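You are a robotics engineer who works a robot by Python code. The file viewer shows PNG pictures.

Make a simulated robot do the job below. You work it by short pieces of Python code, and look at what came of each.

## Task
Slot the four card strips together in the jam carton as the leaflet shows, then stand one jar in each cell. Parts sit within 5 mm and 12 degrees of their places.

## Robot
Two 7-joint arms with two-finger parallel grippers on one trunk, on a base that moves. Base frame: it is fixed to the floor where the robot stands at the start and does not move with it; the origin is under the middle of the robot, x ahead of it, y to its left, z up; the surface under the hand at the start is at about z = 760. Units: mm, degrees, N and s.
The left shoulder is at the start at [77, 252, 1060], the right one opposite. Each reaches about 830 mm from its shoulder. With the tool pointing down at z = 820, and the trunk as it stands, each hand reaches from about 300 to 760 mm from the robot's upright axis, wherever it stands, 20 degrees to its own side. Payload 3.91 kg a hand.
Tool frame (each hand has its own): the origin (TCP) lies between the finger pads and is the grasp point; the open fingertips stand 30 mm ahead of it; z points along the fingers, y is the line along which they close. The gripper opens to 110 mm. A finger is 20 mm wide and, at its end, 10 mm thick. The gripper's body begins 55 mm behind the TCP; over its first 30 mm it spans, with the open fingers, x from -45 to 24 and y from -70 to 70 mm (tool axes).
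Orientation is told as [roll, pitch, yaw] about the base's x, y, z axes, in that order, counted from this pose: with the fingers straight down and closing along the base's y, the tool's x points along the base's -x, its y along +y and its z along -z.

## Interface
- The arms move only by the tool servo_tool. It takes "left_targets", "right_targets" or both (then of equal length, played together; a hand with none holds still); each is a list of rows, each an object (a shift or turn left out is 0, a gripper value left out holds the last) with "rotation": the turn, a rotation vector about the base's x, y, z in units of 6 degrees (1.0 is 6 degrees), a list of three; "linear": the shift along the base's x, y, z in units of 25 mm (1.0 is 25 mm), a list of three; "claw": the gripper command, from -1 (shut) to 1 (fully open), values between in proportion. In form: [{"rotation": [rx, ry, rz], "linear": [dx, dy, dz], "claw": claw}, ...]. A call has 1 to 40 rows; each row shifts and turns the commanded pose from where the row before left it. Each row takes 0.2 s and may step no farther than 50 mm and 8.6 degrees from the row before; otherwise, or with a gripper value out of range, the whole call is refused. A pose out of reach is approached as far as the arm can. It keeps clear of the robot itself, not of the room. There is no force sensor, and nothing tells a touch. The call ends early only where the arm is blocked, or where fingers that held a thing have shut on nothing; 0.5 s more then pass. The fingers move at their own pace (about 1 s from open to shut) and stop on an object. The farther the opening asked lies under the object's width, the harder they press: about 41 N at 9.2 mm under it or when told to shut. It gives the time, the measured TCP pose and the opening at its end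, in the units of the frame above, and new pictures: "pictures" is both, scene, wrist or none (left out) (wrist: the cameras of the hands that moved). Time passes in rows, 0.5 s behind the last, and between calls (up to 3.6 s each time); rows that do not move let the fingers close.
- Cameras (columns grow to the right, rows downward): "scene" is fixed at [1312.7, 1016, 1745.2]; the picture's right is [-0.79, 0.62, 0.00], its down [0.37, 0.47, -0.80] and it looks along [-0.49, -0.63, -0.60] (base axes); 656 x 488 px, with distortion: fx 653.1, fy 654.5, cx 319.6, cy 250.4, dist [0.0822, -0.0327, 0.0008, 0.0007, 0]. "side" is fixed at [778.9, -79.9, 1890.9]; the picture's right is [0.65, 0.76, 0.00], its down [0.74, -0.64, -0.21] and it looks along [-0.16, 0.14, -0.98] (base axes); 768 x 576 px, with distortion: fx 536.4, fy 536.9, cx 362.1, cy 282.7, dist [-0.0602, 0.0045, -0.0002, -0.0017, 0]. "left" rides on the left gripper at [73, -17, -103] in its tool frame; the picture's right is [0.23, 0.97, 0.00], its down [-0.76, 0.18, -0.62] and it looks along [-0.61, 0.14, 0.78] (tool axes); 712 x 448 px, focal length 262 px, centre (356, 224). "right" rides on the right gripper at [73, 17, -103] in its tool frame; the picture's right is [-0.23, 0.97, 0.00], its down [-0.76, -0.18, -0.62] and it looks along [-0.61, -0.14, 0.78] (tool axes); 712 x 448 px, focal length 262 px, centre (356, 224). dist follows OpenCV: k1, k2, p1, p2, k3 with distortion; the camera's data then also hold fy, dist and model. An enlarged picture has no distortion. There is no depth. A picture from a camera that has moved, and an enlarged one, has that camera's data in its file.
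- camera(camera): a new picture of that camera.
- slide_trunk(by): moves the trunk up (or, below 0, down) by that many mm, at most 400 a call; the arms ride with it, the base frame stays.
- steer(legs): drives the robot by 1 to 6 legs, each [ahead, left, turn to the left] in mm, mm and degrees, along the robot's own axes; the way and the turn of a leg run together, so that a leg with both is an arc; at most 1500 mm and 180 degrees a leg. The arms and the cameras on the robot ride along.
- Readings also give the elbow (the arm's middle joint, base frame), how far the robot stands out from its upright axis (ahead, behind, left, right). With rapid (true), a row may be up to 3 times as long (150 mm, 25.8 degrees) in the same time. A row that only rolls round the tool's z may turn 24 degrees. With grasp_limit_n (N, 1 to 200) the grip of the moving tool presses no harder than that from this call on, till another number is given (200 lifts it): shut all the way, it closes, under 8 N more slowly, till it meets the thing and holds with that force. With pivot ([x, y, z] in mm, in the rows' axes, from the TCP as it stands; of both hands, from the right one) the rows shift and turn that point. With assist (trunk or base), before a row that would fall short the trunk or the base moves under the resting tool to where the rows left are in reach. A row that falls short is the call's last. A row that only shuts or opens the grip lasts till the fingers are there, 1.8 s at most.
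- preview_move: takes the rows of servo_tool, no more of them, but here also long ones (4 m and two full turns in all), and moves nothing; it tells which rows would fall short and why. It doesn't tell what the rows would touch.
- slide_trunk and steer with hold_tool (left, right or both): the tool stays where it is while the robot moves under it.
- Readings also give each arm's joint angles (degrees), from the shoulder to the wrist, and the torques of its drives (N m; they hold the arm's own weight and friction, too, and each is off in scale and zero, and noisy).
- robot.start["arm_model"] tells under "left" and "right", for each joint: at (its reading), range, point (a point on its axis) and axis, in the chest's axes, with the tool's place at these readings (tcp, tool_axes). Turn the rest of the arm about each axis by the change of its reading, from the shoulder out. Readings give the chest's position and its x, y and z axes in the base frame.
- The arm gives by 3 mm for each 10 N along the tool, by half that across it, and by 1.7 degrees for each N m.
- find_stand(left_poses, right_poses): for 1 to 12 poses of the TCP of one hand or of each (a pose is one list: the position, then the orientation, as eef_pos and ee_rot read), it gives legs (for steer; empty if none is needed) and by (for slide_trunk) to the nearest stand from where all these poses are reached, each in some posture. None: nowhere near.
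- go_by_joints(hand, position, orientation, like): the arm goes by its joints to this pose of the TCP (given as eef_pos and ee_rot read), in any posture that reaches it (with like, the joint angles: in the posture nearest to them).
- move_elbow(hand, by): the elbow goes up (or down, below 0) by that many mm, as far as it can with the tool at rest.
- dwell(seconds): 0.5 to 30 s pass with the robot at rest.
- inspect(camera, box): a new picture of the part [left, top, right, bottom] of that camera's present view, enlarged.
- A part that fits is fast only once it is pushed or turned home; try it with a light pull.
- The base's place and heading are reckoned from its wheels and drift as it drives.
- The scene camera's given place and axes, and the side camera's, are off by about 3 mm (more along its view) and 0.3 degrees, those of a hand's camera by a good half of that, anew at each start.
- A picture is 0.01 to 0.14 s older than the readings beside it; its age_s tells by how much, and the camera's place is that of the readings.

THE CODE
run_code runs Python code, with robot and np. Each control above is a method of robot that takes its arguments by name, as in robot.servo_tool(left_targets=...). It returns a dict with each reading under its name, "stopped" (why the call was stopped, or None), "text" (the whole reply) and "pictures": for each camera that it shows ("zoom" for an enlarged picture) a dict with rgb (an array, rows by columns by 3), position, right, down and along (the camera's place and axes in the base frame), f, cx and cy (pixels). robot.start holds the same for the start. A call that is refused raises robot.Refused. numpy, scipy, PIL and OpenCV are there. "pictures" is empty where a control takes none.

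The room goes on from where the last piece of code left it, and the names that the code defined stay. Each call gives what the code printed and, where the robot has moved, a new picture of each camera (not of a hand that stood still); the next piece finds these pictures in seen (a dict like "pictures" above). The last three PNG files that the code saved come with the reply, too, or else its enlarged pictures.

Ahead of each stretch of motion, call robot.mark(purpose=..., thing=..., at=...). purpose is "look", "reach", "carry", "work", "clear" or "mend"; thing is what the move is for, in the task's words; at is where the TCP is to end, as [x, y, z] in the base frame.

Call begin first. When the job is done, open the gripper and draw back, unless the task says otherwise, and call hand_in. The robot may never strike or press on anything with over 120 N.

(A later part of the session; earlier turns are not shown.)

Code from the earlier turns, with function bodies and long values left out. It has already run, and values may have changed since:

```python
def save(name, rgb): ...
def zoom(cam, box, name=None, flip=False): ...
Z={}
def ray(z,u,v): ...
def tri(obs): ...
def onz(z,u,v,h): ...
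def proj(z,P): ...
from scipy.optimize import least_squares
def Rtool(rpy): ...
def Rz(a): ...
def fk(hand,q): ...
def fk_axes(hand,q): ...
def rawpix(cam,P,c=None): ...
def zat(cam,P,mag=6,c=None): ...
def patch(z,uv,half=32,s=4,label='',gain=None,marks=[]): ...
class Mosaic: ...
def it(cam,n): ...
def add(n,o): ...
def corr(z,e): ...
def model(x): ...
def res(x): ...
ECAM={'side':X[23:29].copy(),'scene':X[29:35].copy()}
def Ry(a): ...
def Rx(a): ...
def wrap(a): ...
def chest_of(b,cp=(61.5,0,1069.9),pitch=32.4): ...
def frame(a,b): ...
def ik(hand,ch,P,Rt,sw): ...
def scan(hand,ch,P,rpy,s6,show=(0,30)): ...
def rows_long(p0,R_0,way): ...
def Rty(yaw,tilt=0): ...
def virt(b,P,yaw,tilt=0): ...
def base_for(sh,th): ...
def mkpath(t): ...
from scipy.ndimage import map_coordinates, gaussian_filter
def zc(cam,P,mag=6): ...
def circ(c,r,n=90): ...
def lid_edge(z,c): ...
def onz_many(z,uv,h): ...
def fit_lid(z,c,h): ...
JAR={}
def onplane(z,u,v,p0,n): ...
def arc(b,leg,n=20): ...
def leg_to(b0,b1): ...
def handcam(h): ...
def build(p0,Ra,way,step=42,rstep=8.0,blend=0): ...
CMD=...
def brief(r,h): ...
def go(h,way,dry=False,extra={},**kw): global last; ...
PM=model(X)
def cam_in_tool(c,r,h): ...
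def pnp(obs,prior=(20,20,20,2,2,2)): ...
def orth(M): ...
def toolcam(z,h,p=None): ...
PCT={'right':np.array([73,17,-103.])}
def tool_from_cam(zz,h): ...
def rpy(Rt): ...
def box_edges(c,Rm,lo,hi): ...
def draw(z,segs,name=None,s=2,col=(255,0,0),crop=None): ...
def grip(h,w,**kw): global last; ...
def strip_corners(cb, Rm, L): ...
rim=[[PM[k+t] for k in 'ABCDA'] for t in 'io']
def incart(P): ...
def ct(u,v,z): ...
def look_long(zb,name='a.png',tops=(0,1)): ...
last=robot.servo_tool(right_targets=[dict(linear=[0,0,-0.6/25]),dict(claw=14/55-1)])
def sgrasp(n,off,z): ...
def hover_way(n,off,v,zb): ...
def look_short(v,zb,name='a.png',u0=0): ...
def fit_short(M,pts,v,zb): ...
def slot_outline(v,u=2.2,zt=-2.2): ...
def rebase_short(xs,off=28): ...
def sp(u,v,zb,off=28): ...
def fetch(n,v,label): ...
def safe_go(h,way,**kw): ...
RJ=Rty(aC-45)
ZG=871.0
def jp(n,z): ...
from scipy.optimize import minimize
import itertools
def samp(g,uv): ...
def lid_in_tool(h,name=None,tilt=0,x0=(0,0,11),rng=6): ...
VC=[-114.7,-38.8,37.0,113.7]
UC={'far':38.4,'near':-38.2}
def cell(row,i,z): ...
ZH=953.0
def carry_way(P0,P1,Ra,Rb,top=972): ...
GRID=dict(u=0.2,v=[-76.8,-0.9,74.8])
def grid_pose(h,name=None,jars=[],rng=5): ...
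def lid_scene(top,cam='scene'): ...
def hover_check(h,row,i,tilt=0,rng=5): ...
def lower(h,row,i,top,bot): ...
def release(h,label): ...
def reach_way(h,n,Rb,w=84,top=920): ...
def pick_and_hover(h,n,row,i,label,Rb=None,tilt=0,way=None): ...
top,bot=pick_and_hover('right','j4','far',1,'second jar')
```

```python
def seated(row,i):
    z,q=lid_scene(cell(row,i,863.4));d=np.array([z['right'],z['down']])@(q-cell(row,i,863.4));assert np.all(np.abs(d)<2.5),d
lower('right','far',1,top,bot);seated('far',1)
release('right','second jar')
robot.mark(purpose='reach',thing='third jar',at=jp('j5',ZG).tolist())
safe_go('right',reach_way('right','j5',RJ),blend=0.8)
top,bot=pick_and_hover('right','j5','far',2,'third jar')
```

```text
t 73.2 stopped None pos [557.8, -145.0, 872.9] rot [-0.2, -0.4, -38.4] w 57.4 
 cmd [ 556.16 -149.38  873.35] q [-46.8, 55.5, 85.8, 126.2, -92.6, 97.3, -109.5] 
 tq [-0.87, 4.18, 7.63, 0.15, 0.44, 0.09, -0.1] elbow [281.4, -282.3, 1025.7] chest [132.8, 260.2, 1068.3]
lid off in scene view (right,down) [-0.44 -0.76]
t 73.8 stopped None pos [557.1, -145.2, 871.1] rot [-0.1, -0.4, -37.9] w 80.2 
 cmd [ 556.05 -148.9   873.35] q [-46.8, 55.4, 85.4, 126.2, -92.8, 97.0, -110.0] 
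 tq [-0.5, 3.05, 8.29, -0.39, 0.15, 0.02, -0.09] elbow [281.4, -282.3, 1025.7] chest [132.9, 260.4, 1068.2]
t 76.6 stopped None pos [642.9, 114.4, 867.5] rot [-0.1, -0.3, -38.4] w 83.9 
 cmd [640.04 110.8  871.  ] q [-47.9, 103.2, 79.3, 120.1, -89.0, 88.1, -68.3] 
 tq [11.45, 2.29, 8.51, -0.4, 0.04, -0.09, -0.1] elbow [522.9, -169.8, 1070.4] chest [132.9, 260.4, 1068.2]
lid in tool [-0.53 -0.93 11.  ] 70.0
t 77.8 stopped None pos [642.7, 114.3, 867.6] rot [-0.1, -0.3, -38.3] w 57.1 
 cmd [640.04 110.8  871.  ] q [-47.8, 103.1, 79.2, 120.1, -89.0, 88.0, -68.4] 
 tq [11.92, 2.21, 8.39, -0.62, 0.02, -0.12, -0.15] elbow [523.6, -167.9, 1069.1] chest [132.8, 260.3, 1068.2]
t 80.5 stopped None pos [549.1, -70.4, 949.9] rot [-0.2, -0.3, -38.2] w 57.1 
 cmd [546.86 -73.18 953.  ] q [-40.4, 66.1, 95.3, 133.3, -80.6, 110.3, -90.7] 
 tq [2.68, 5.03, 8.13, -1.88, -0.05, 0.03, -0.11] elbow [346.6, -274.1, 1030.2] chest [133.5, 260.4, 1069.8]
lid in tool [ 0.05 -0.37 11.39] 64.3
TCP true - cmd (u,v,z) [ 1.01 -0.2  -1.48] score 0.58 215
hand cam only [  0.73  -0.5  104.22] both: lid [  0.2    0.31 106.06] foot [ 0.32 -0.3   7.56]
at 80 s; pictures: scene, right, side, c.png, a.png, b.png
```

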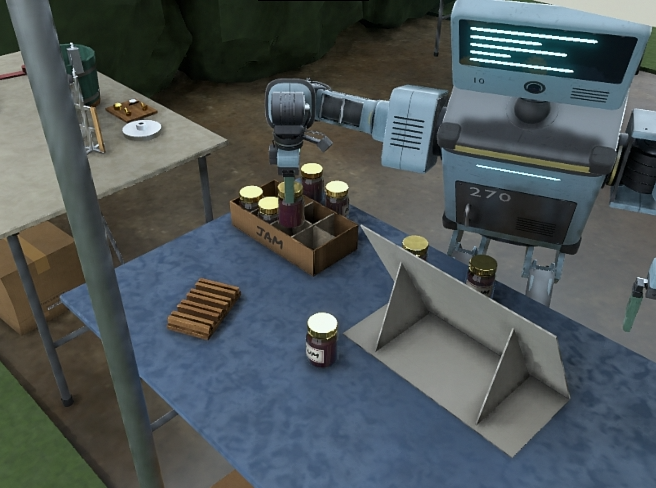

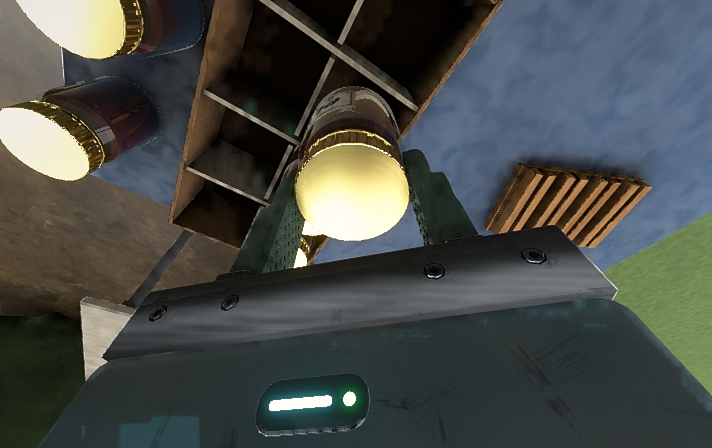

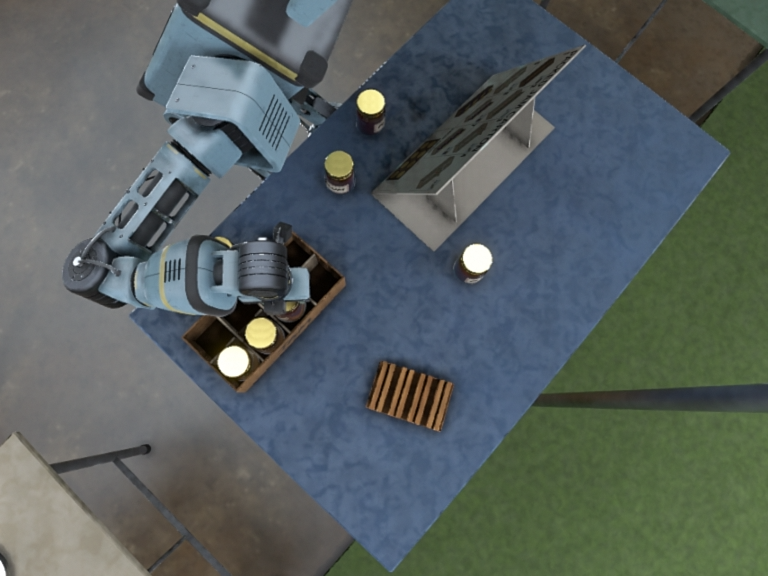

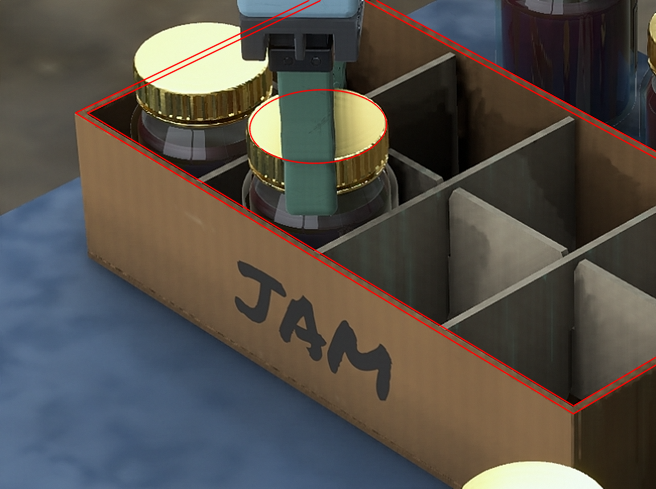

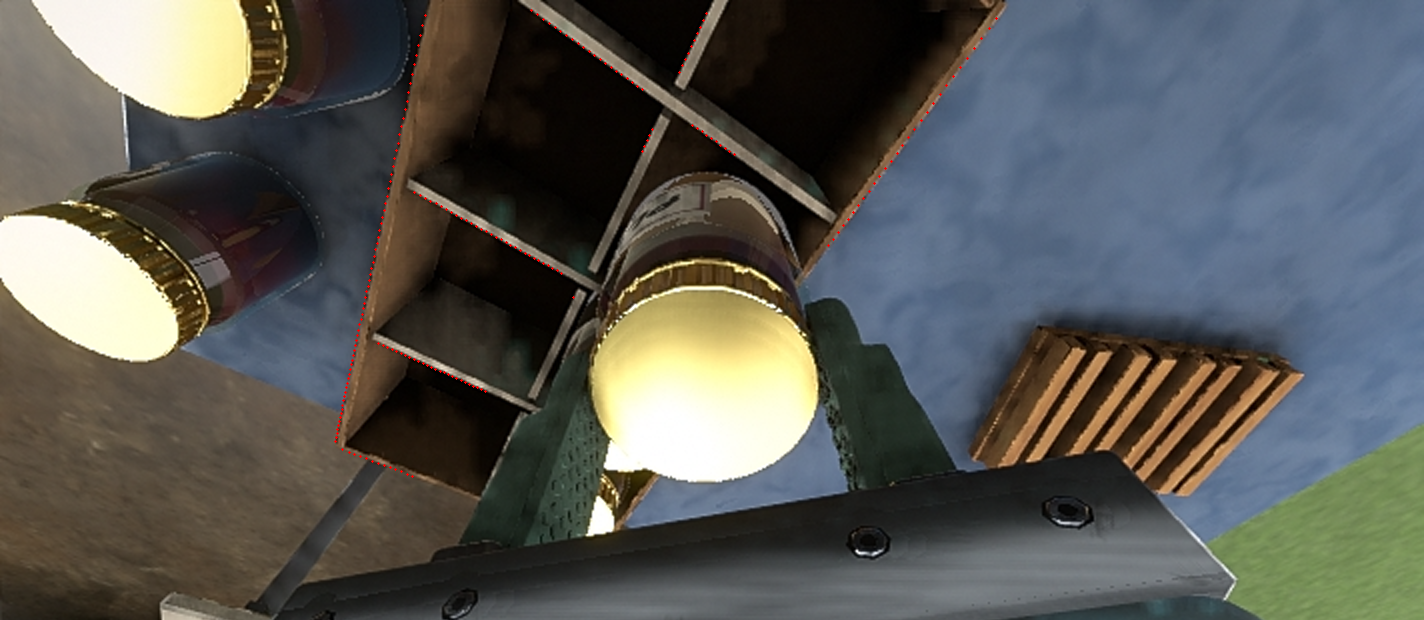

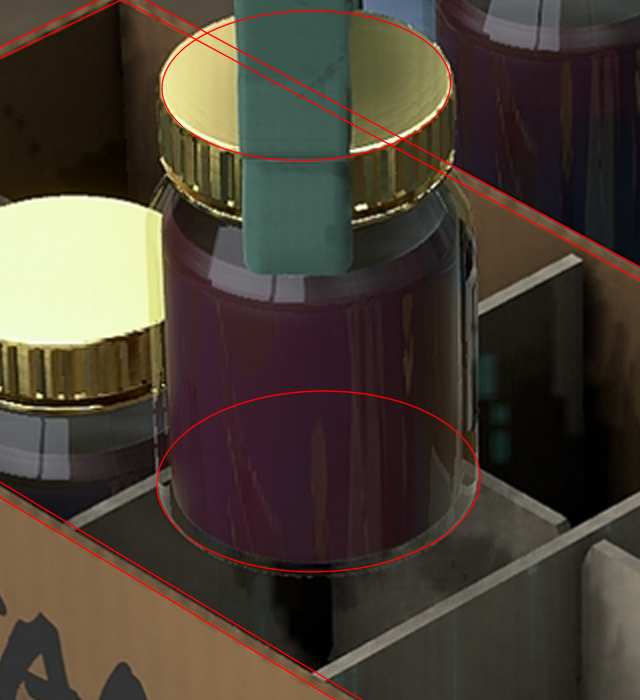

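```python
lower('right','far',2,top,bot);seated('far',2)
S_,C_=corr(Z['side_all'],ECAM['side']),corr(Z['scene_all'],ECAM['scene'])
ltop=tri([(S_,512,181),(C_,373,181)])[0];ribt=tri([(S_,532,160),(C_,431,233)]);ribb=tri([(S_,538,219),(C_,394,361)]);print(ltop,ribt,ribb)
ltop2=onz(S_,692,0,ltop[2]);dl=(ltop2-ltop)/np.linalg.norm(ltop2-ltop);lbot=onz(S_,428,181,762)
LEAF=np.array([lbot+(ltop-lbot)*a+dl*b for a in np.linspace(0,1,31) for b in np.arange(0,425,10)]+[ribt[0]+(ribb[0]-ribt[0])*a for a in np.linspace(0,1,25)])
def segd(Q,a,b):
    t=np.clip((Q-a)@(b-a)/((b-a)@(b-a)+1e-9),0,1);return np.linalg.norm(Q-a-np.outer(t,b-a),axis=1).min()
def gaps(h,ch,P,Rt,sw,Q):
    sol=ik(h,ch,P,Rt,sw)
    if not sol: return None
    E=sol[0][2];W=P-190*Rt[:,2];f=(E-W)/np.linalg.norm(E-W);sy=17 if h=='right' else -17;T=lambda q:P+Rt@np.array(q,float)
    return dict(wrist=segd(Q,W,W+f*70)-58,fore=segd(Q,W+f*110,W+f*170)-68,elbow=segd(Q,E,E)-68,cam=segd(Q,T([78,sy,-112]),T([78,sy,-112]))-28,body=segd(Q,T([0,-50,-85]),T([0,50,-85]))-40)
ch=(np.array(last['chest position']),np.array(last['chest axes']).T)
for P in [[690,90,920],[722,170,920],[724,220,920],[721,270.6,920],[721,270.6,871],[716,170,900],[680,110,940]]:
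    for sw in (0,25): print(P,sw,{k:round(v) for k,v in (gaps('right',ch,np.array(P,float),RJ,sw,LEAF) or {}).items()})
```

```text
t 82.3 stopped None pos [548.3, -69.7, 872.6] rot [0.0, -0.3, -38.2] w 57.1 
 cmd [546.6  -73.21 873.42] q [-45.1, 62.3, 82.4, 135.6, -91.9, 96.7, -93.2] 
 tq [2.11, 3.46, 8.41, 0.25, 0.19, 0.11, -0.1] elbow [321.7, -276.4, 1028.0] chest [133.5, 260.4, 1069.4]
lid off in scene view (right,down) [ 0.11 -0.5 ]
[ 601.54  240.43 1024.95] (array([573.05, 314.01, 961.71]), [11.668932504137974, 11.668932504137981]) (array([624.77, 325.81, 764.34]), [1.536163092700459, 1.5361630927003878])
[690, 90, 920] 0 {'wrist': 136, 'fore': 188, 'elbow': 354, 'cam': 69, 'body': 124}
[690, 90, 920] 25 {'wrist': 136, 'fore': 194, 'elbow': 363, 'cam': 69, 'body': 124}
[722, 170, 920] 0 {'wrist': 105, 'fore': 127, 'elbow': 278, 'cam': 43, 'body': 100}
[722, 170, 920] 25 {'wrist': 105, 'fore': 136, 'elbow': 292, 'cam': 43, 'body': 100}
[724, 220, 920] 0 {'wrist': 87, 'fore': 92, 'elbow': 236, 'cam': 48, 'body': 71}
[724, 220, 920] 25 {'wrist': 91, 'fore': 104, 'elbow': 253, 'cam': 48, 'body': 71}
[721, 270.6, 920] 0 {'wrist': 69, 'fore': 62, 'elbow': 193, 'cam': 49, 'body': 51}
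[721, 270.6, 920] 25 {'wrist': 78, 'fore': 76, 'elbow': 214, 'cam': 49, 'body': 51}
[721, 270.6, 871] 0 {'wrist': 47, 'fore': 43, 'elbow': 189, 'cam': 60, 'body': 71}
[721, 270.6, 871] 25 {'wrist': 52, 'fore': 51, 'elbow': 199, 'cam': 60, 'body': 71}
[716, 170, 900] 0 {'wrist': 91, 'fore': 121, 'elbow': 280, 'cam': 38, 'body': 99}
[716, 170, 900] 25 {'wrist': 91, 'fore': 127, 'elbow': 290, 'cam': 38, 'body': 99}
[680, 110, 940] 0 {'wrist': 127, 'fore': 178, 'elbow': 344, 'cam': 51, 'body': 102}
[680, 110, 940] 25 {'wrist': 127, 'fore': 187, 'elbow': 359, 'cam': 51, 'body': 102}
at 82 s; pictures: scene, right, side, c.png
```

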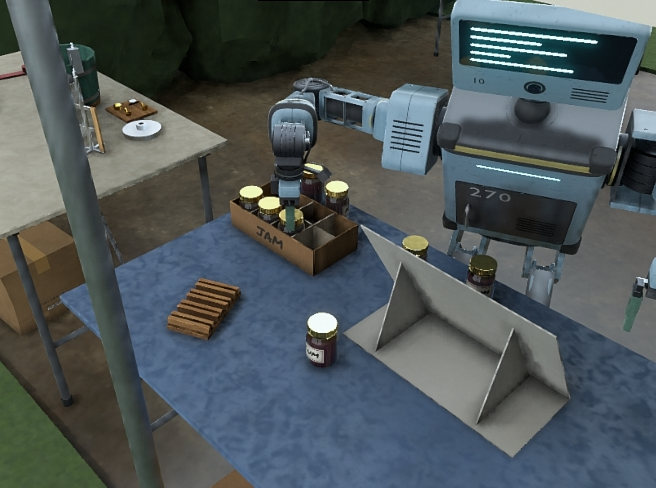

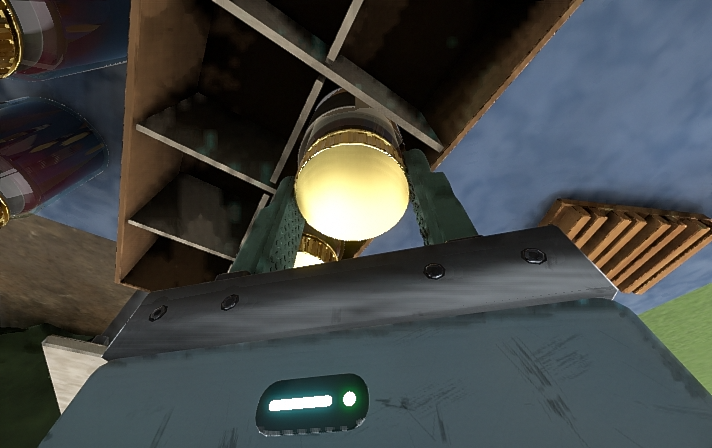

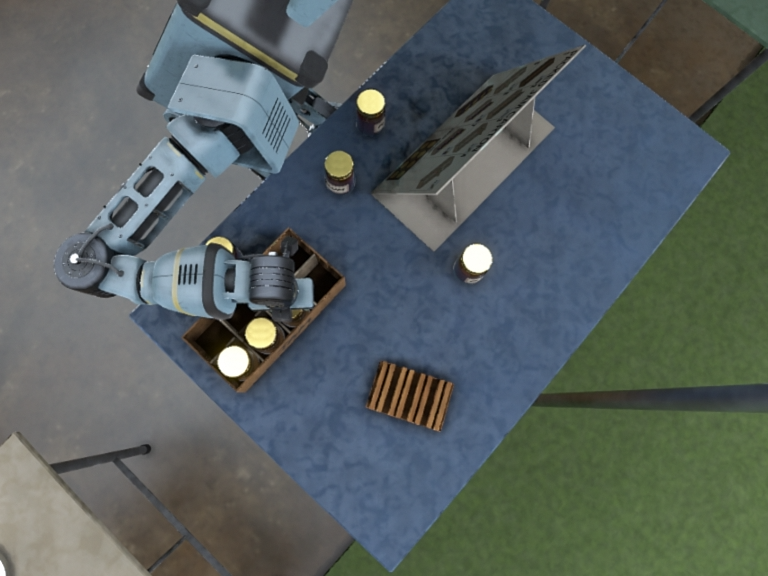

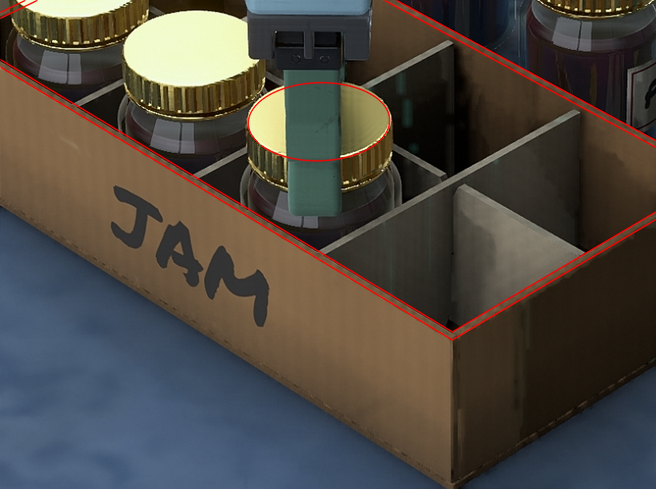

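```python
release('right','third jar')
robot.mark(purpose='reach',thing='fourth jar',at=jp('j6',ZG).tolist())
P=CMD['right'][0]
way=[(np.r_[P[:2],903],RJ,84,18),(np.r_[P[:2]+[10,10],920],RJ,84,28),([692,85,922],RJ,84),([726,170,922],RJ,84),(jp('j6',922)+[2,-12,0],RJ,84,34),(jp('j6',900),RJ,84,22),(jp('j6',ZG+0.5),RJ,84,14)]
safe_go('right',way,blend=0.8)
c4=cell('far',3,0)
way4=[(jp('j6',892),RJ,None,16),([725,255,930],RJ,None,30),([726,165,965],RJ,None,36),([680,85,972],RJ,None,36),(np.r_[c4[:2]+[13,7],972],RJ,None,36),(np.r_[c4[:2],ZH+8],RJ,None,16),(np.r_[c4[:2],ZH],RJ,None,9)]
go('right',way4+[(np.r_[c4[:2],873],RJ)],dry=True,blend=0.8)
```

```text
t 82.8 stopped None pos [547.5, -69.7, 871.2] rot [0.0, -0.3, -38.2] w 80.4 
 cmd [546.73 -73.19 873.42] q [-45.1, 62.3, 82.2, 135.5, -92.1, 96.5, -93.3] 
 tq [1.03, 4.04, 7.41, -0.25, 0.1, 0.04, -0.06] elbow [321.7, -276.4, 1028.0] chest [133.3, 260.5, 1069.3]
t 86.5 stopped None pos [721.9, 274.3, 869.7] rot [0.0, -0.3, -38.2] w 84.2 
 cmd [720.96 270.57 871.5 ] q [-49.9, 134.5, 78.5, 88.8, -84.8, 84.4, -68.8] 
 tq [18.88, 0.7, 9.22, -1.08, 0.05, -0.02, -0.09] elbow [602.0, -11.2, 1086.2] chest [133.3, 260.5, 1069.7]
17 rows: every row is in reach
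at 86 s; pictures: scene, right, side
```

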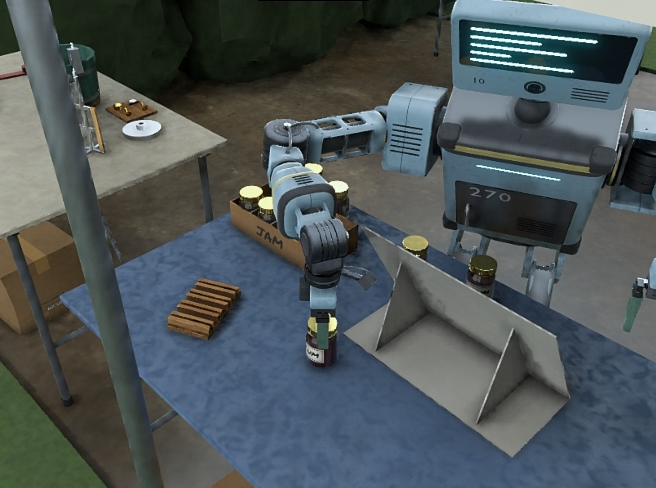

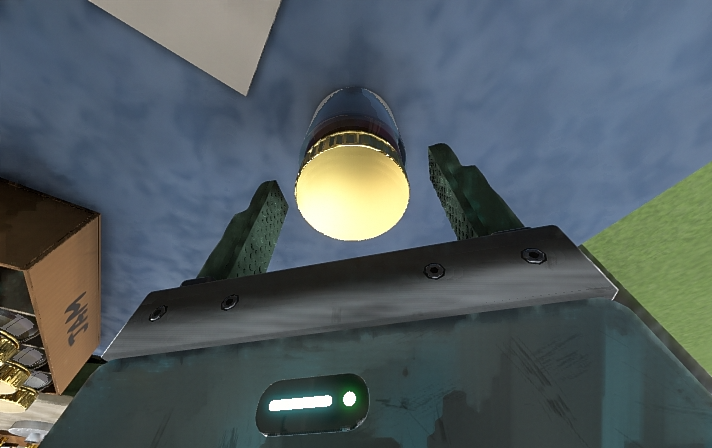

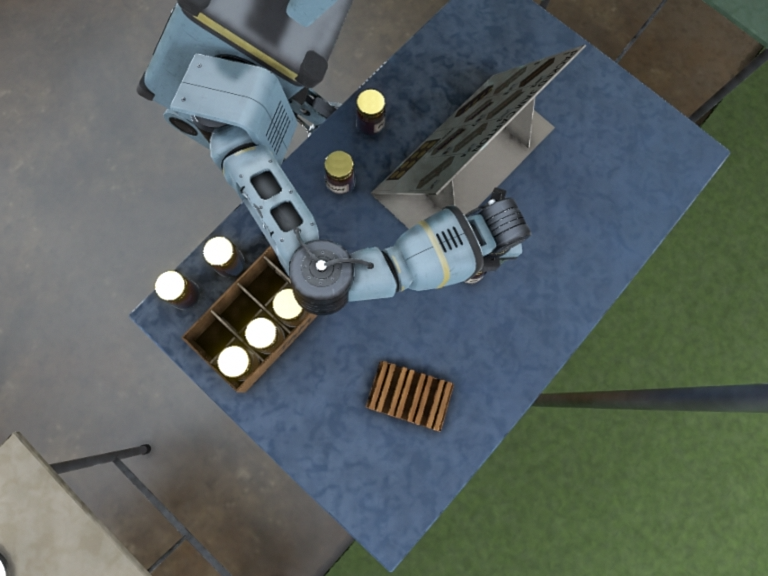

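```python
top,bot=pick_and_hover('right','j6','far',3,'fourth jar',way=way4)
```

```text
lid in tool [-1.85 -0.89 13.06] 70.0
t 87.6 stopped None pos [721.8, 274.3, 869.8] rot [0.0, -0.3, -38.2] w 57.7 
 cmd [720.96 270.57 871.5 ] q [-49.9, 134.5, 78.6, 88.9, -84.8, 84.4, -68.8] 
 tq [18.42, 1.22, 9.01, -1.27, 0.04, 0.0, -0.1] elbow [602.0, -11.2, 1086.2] chest [133.2, 260.5, 1069.7]
t 91.1 stopped None pos [538.0, 6.3, 950.3] rot [0.0, -0.3, -38.2] w 57.6 
 cmd [537.66   2.97 953.  ] q [-30.2, 77.3, 84.8, 139.5, -77.4, 108.6, -72.3] 
 tq [4.76, 6.82, 7.46, -2.38, 0.03, -0.01, -0.12] elbow [408.1, -251.5, 1038.0] chest [133.4, 260.4, 1070.0]
lid in tool [-1.26 -0.24 12.68] 65.5
TCP true - cmd (u,v,z) [ 0.72 -0.1  -1.44] score 0.52 186
hand cam only [  1.49  -1.2  102.98] both: lid [  0.76  -0.13 105.31] foot [ 1.12 -0.49  6.81]
at 91 s; pictures: scene, right, side, a.png, b.png
```

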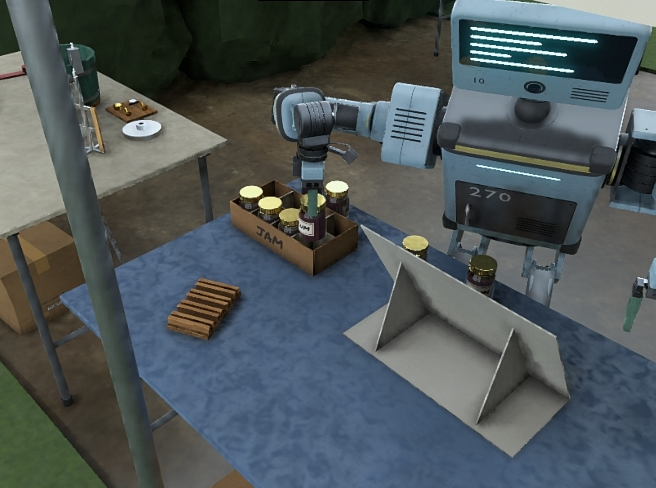

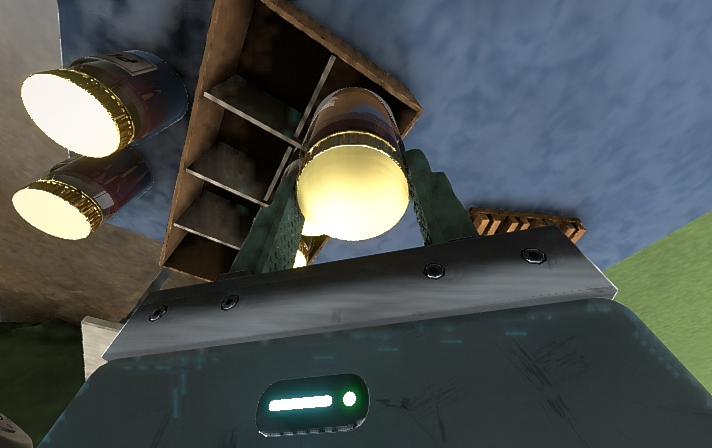

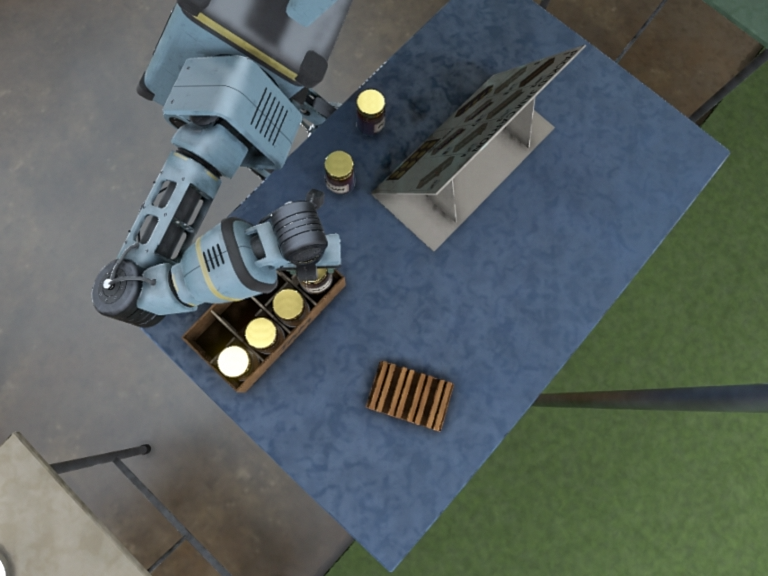

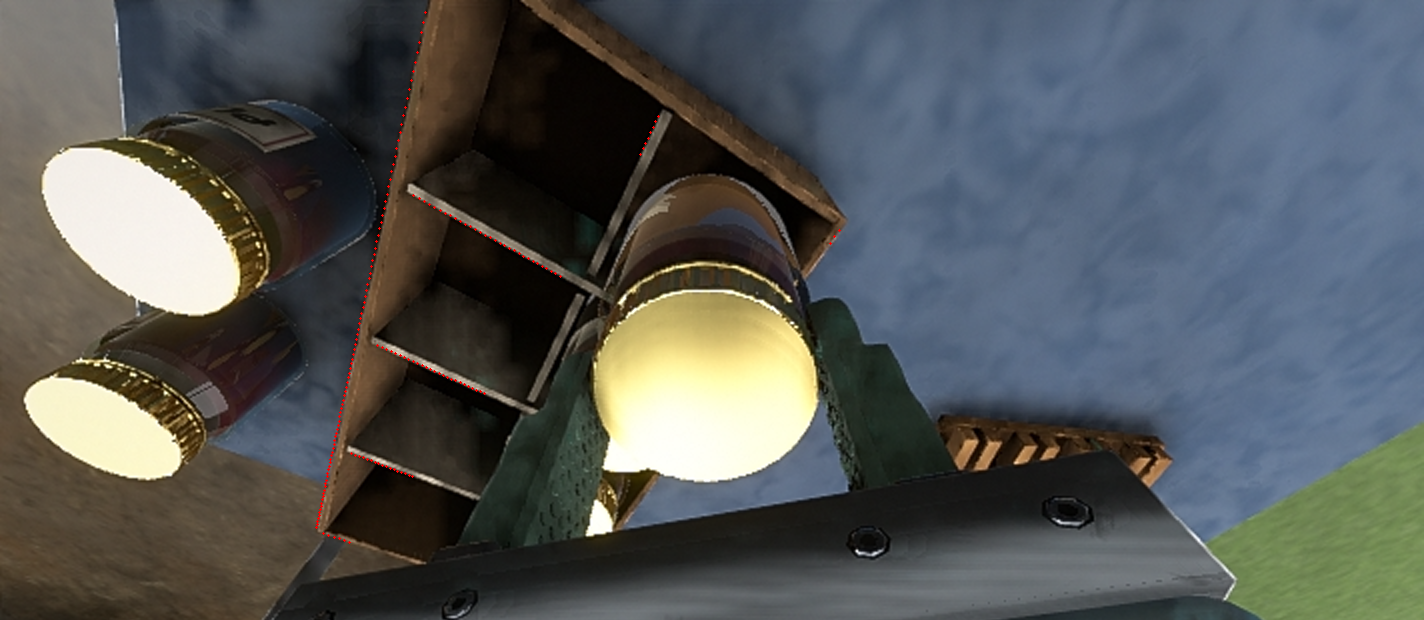

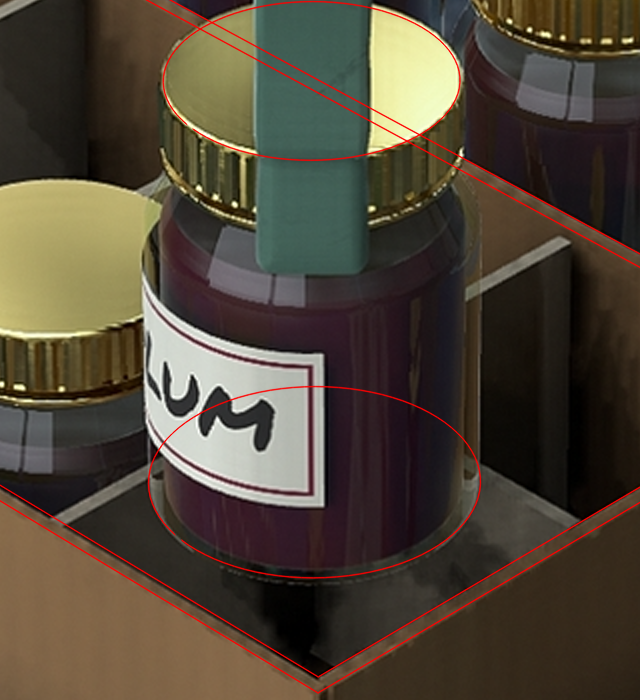

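```python
lower('right','far',3,top,bot);seated('far',3)
b0=(80.0,229.6,30.35)
def virt2(b,P,Rt): 
    M=Rz(b0[2]-b[2]);return M@(np.array(P,float)-[b[0],b[1],0])+[b0[0],b0[1],0], M@Rt
seq=[]
for n,i in [('j1',0),('j2',1),('j7',2),('j8',3)]:
    seq+=[jp(n,920),jp(n,871),jp(n,972),cell('near',i,972),cell('near',i,873),cell('near',i,920)]
for b in [(-140,140,45),(-150,160,42),(-150,190,38)]:
    w=[(np.r_[CMD['right'][0][:2],925],RJ)]+[virt2(b,P,RJ) for P in seq]
    print(b,leg_to(b0,b),robot.preview_move(right_targets=rows_long(*CMD['right'],w))['text'])
print(last['robot x, y, heading'],last['stands out'])
zoom('scene',[440,60,656,330],'a.png');
```

```text
t 93.2 stopped None pos [537.7, 6.6, 873.5] rot [0.1, -0.3, -38.2] w 57.6 
 cmd [536.69   3.17 874.18] q [-36.8, 73.4, 72.6, 141.9, -91.9, 96.4, -75.3] 
 tq [2.93, 5.7, 6.86, -0.11, 0.34, 0.28, -0.13] elbow [384.4, -258.7, 1029.2] chest [131.5, 260.4, 1073.3]
lid off in scene view (right,down) [-0.34 -0.78]
(-140, 140, 45) [-229.51445084786945, 63.71587926554703, 14.649999999999999] every row is in reach
(-150, 160, 42) [-227.1328360853044, 79.713185077094, 11.649999999999999] every row is in reach
(-150, 190, 38) [-212.6870781223671, 96.5057295909215, 7.649999999999999] every row is in reach
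[79.7, 230.4, 30.5] [584.0, 311.0, 556.0, 650.0]
at 93 s; pictures: scene, right, side, c.png, a.png
```

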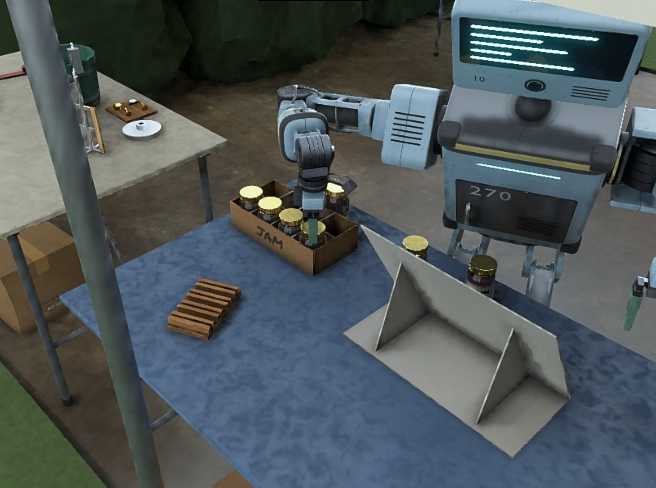

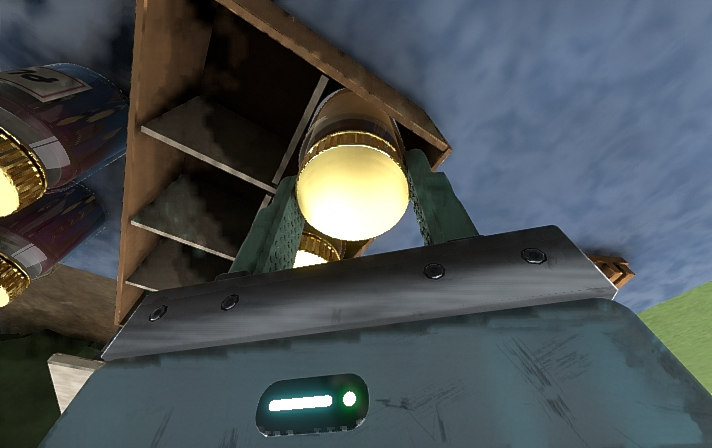

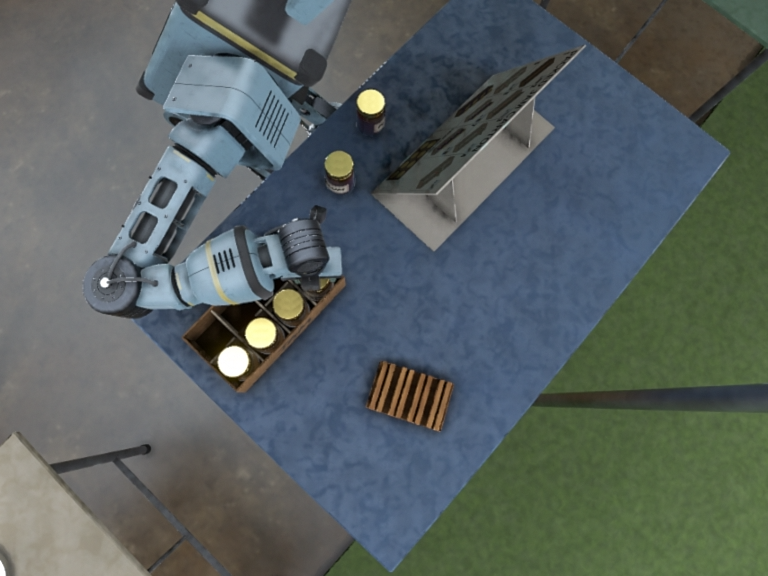

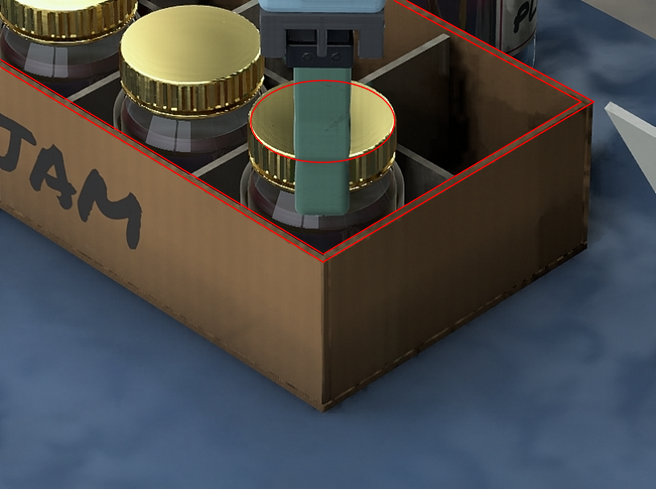

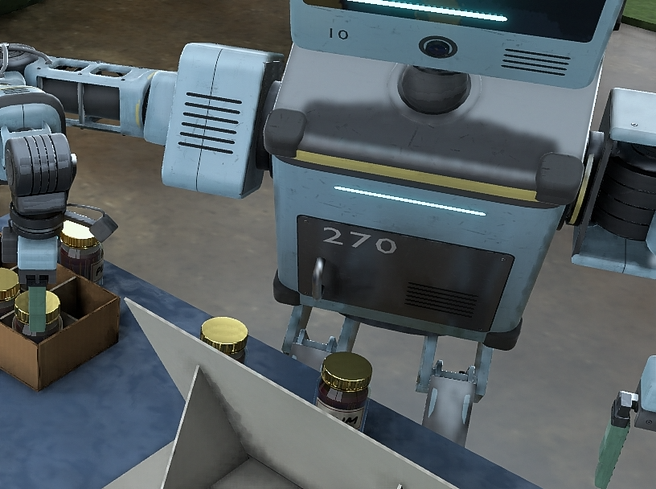

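```python
release('right','fourth jar')
P=CMD['right'][0];safe_go('right',[(np.r_[P[:2],925],RJ,84,20)])
before=last
robot.mark(purpose='reach',thing='fifth jar',at=jp('j2',ZG).tolist())
leg=[-220,88,9.6]
last=robot.steer(legs=[leg]);print(last['text'])
off=CMD['right'][0]-np.array(before['right_eef_pos']);print(off)
CMD['right']=[np.array(last['right_eef_pos'])+[-1.3,-3.6,1.5],Rty(last['right_ee_rot'][2]+0.1)]
p,Rt=grid_pose('right','a.png',rng=7.5)
c=handcam('right');zt=toolcam(c,'right');w=dict(zt);w['position']=p+Rt@zt['position']
for k in ['right','down','along']: w[k]=Rt@zt[k]
draw(w,[circ(JAR[n],29) for n in ['j1','j2']]+[circ(cell('far',i,863.4),29) for i in range(4)],'b.png',2,crop=[0,0,712,310]);
```

```text
t 93.7 stopped None pos [538.1, 7.3, 871.8] rot [0.1, -0.3, -38.2] w 79.8 
 cmd [537.18   3.07 874.18] q [-36.9, 73.4, 72.5, 142.0, -92.0, 96.3, -75.2] 
 tq [3.17, 4.77, 7.09, -0.54, 0.02, -0.08, -0.14] elbow [384.4, -258.7, 1029.2] chest [131.8, 260.6, 1072.9]
t 94.7 stopped None pos [536.6, 6.4, 923.4] rot [0.1, -0.3, -38.2] w 83.3 
 cmd [537.18   3.07 925.  ] q [-31.3, 75.2, 79.3, 141.3, -82.8, 104.6, -73.4] 
 tq [3.47, 7.17, 6.49, -1.52, 0.03, -0.03, -0.07] elbow [396.8, -257.7, 1030.6] chest [131.7, 260.6, 1072.9]
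t: 96.8
left_eef_pos: [66.8, 739.6, 1020.7]
left_ee_rot: [0.0, 0.1, 40.1]
left_gripper_width: 110.0
left_joint angles: [123.2, 47.4, -65.6, 94.3, 92.8, -115.0, 47.8]
left_joint torques: [16.9, -0.5, 7.59, -0.55, 0.0, 0.21, 0.03]
left_elbow: [-212.1, 747.4, 1081.7]
right_eef_pos: [337.5, 30.2, 923.8]
right_ee_rot: [0.0, -0.4, -28.6]
right_gripper_width: 83.3
right_joint angles: [-31.3, 75.3, 79.2, 141.2, -82.7, 104.6, -73.4]
right_joint torques: [4.0, 6.31, 6.94, -0.87, 0.02, -0.03, -0.09]
right_elbow: [244.5, -251.9, 1034.7]
trunk travel left (down, up): [-325.0, 189.0]
robot x, y, heading: [-152.4, 175.4, 39.9]
stands out: [584.0, 312.0, 556.0, 650.0]
chest position: [-104.8, 212.3, 1072.5]
chest axes: [[0.6479, 0.5444, -0.5328], [-0.6434, 0.7655, -0.0002], [0.4078, 0.343, 0.8462]]
[ 0.58 -3.33  1.6 ]
numpy/_core/fromnumeric.py:3860: RuntimeWarning: Mean of empty slice.
  return _methods._mean(a, axis=axis, dtype=dtype,
numpy/_core/_methods.py:144: RuntimeWarning: invalid value encountered in scalar divide
  ret = ret.dtype.type(ret / rcount)
TCP true - cmd (u,v,z) [-8.34 -6.55 -7.5 ] score nan 0
at 97 s; pictures: scene, right, left, side, a.png, b.png
```

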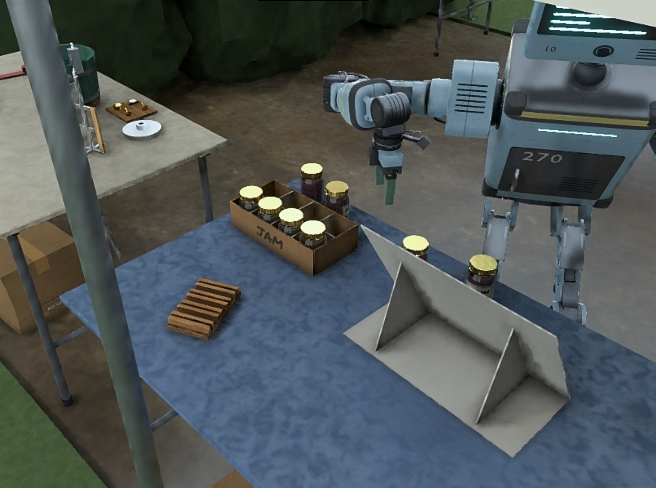

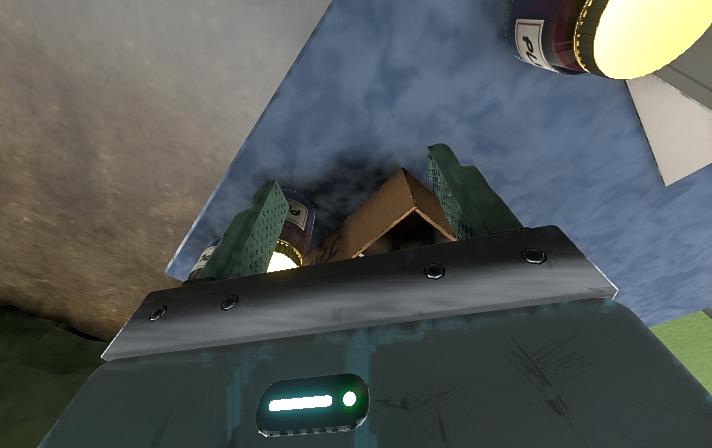

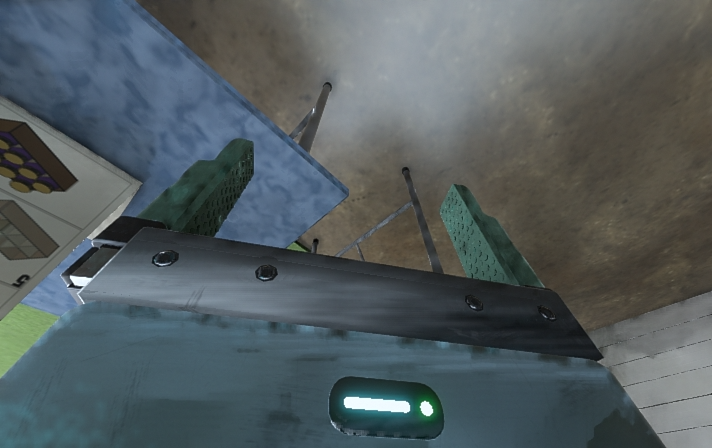

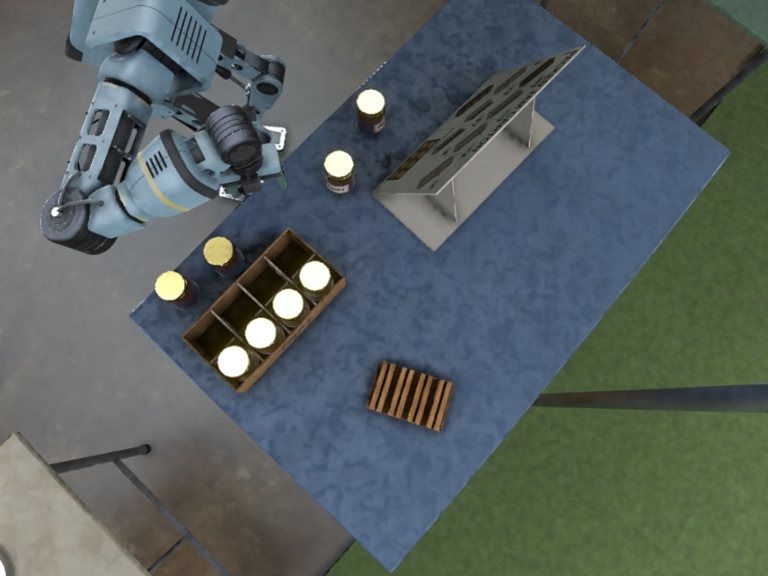

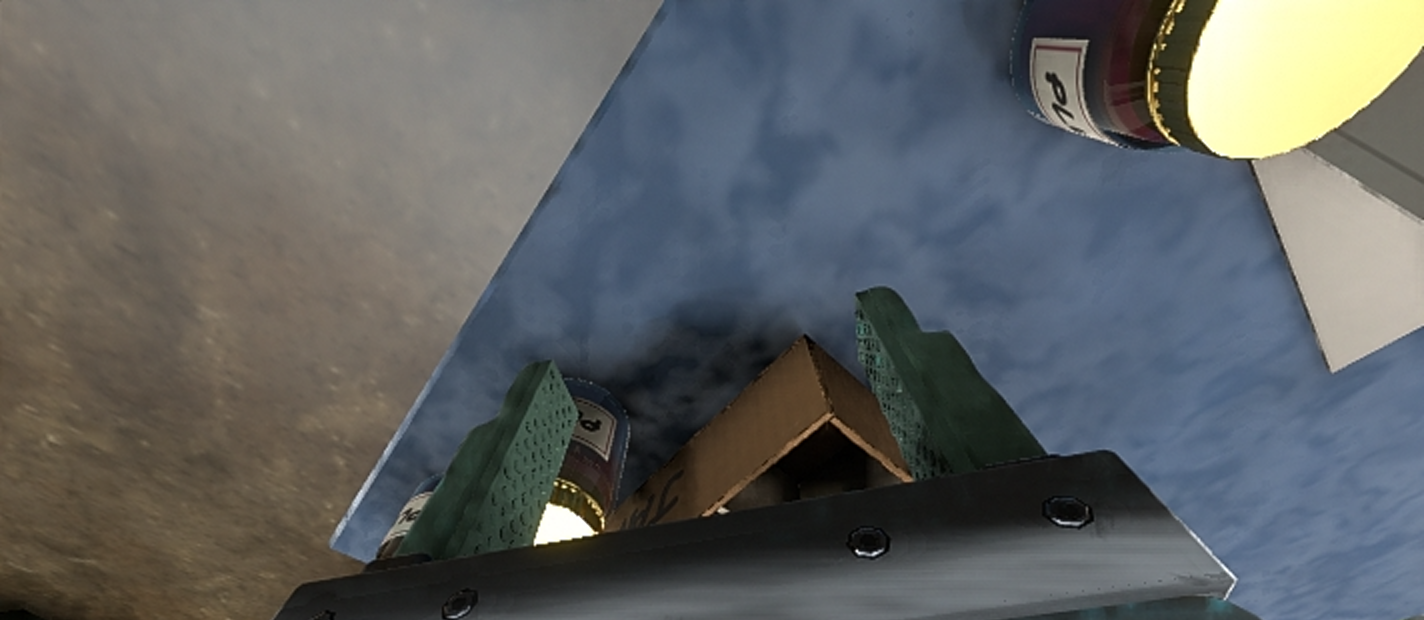

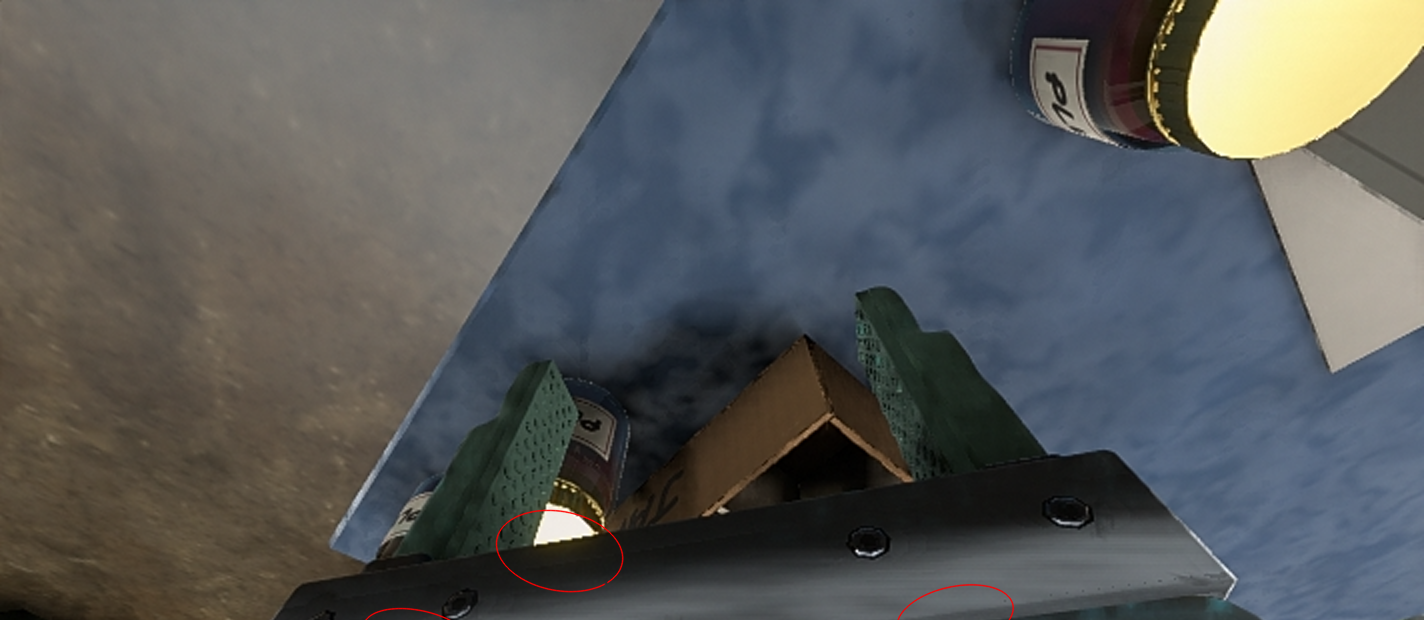

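```python
def worldcam(h,p,Rt):
    zt=toolcam(handcam(h),h);w=dict(zt);w['position']=p+Rt@zt['position']
    for k in ['right','down','along']: w[k]=Rt@zt[k]
    return w
Rt=Rtool(last['right_ee_rot']);w=worldcam('right',CMD['right'][0],Rt)
def f(x):
    w2=dict(w);w2['position']=w['position']+x
    return np.r_[(proj(w2,[PM['Bo'],PM['Bo']-[0,0,75.5]])-[[415,206.5],[403,167.5]]).ravel(),[np.linalg.norm(onz(w2,*uv,859.7)-JAR['j7'])-29.2 for uv in [(594,50),(607,5),(628,79),(680,60),(708,28)]]]
s=least_squares(f,np.zeros(3));print('drift',s.x,s.fun);drift=s.x
for i in range(4):
    z=zc('side',cell('far',i,863.4));a,e=fit_lid(z,cell('far',i,863.4),863.4);print(i,incart(np.r_[a[:2],863.4])[:2]-[UC['far'],VC[i]],a[2])
z=zc('side',ct(-10,0,0),3.2)
gridl=[[ct(-74,v,-1.8),ct(74,v,-1.8)] for v in GRID['v']]+[[ct(GRID['u'],-150,-1.8),ct(GRID['u'],150,-1.8)]]
draw(z,rim+gridl,'a.png',2,crop=[90,10,680,570]);
```

```text
drift [ 0.64  2.36 -0.85] [-0.46 -0.75 -0.36 -0.8  -0.27  0.69 -1.52  1.16 -1.23]
0 [-0.29  0.56] 28.673989980605004
1 [ 0.13 -0.88] 28.602492103769208
2 [-0.21 -0.1 ] 28.591216674549496
3 [-0.5  -1.03] 28.604935328449937
at 97 s; pictures: a.png
```

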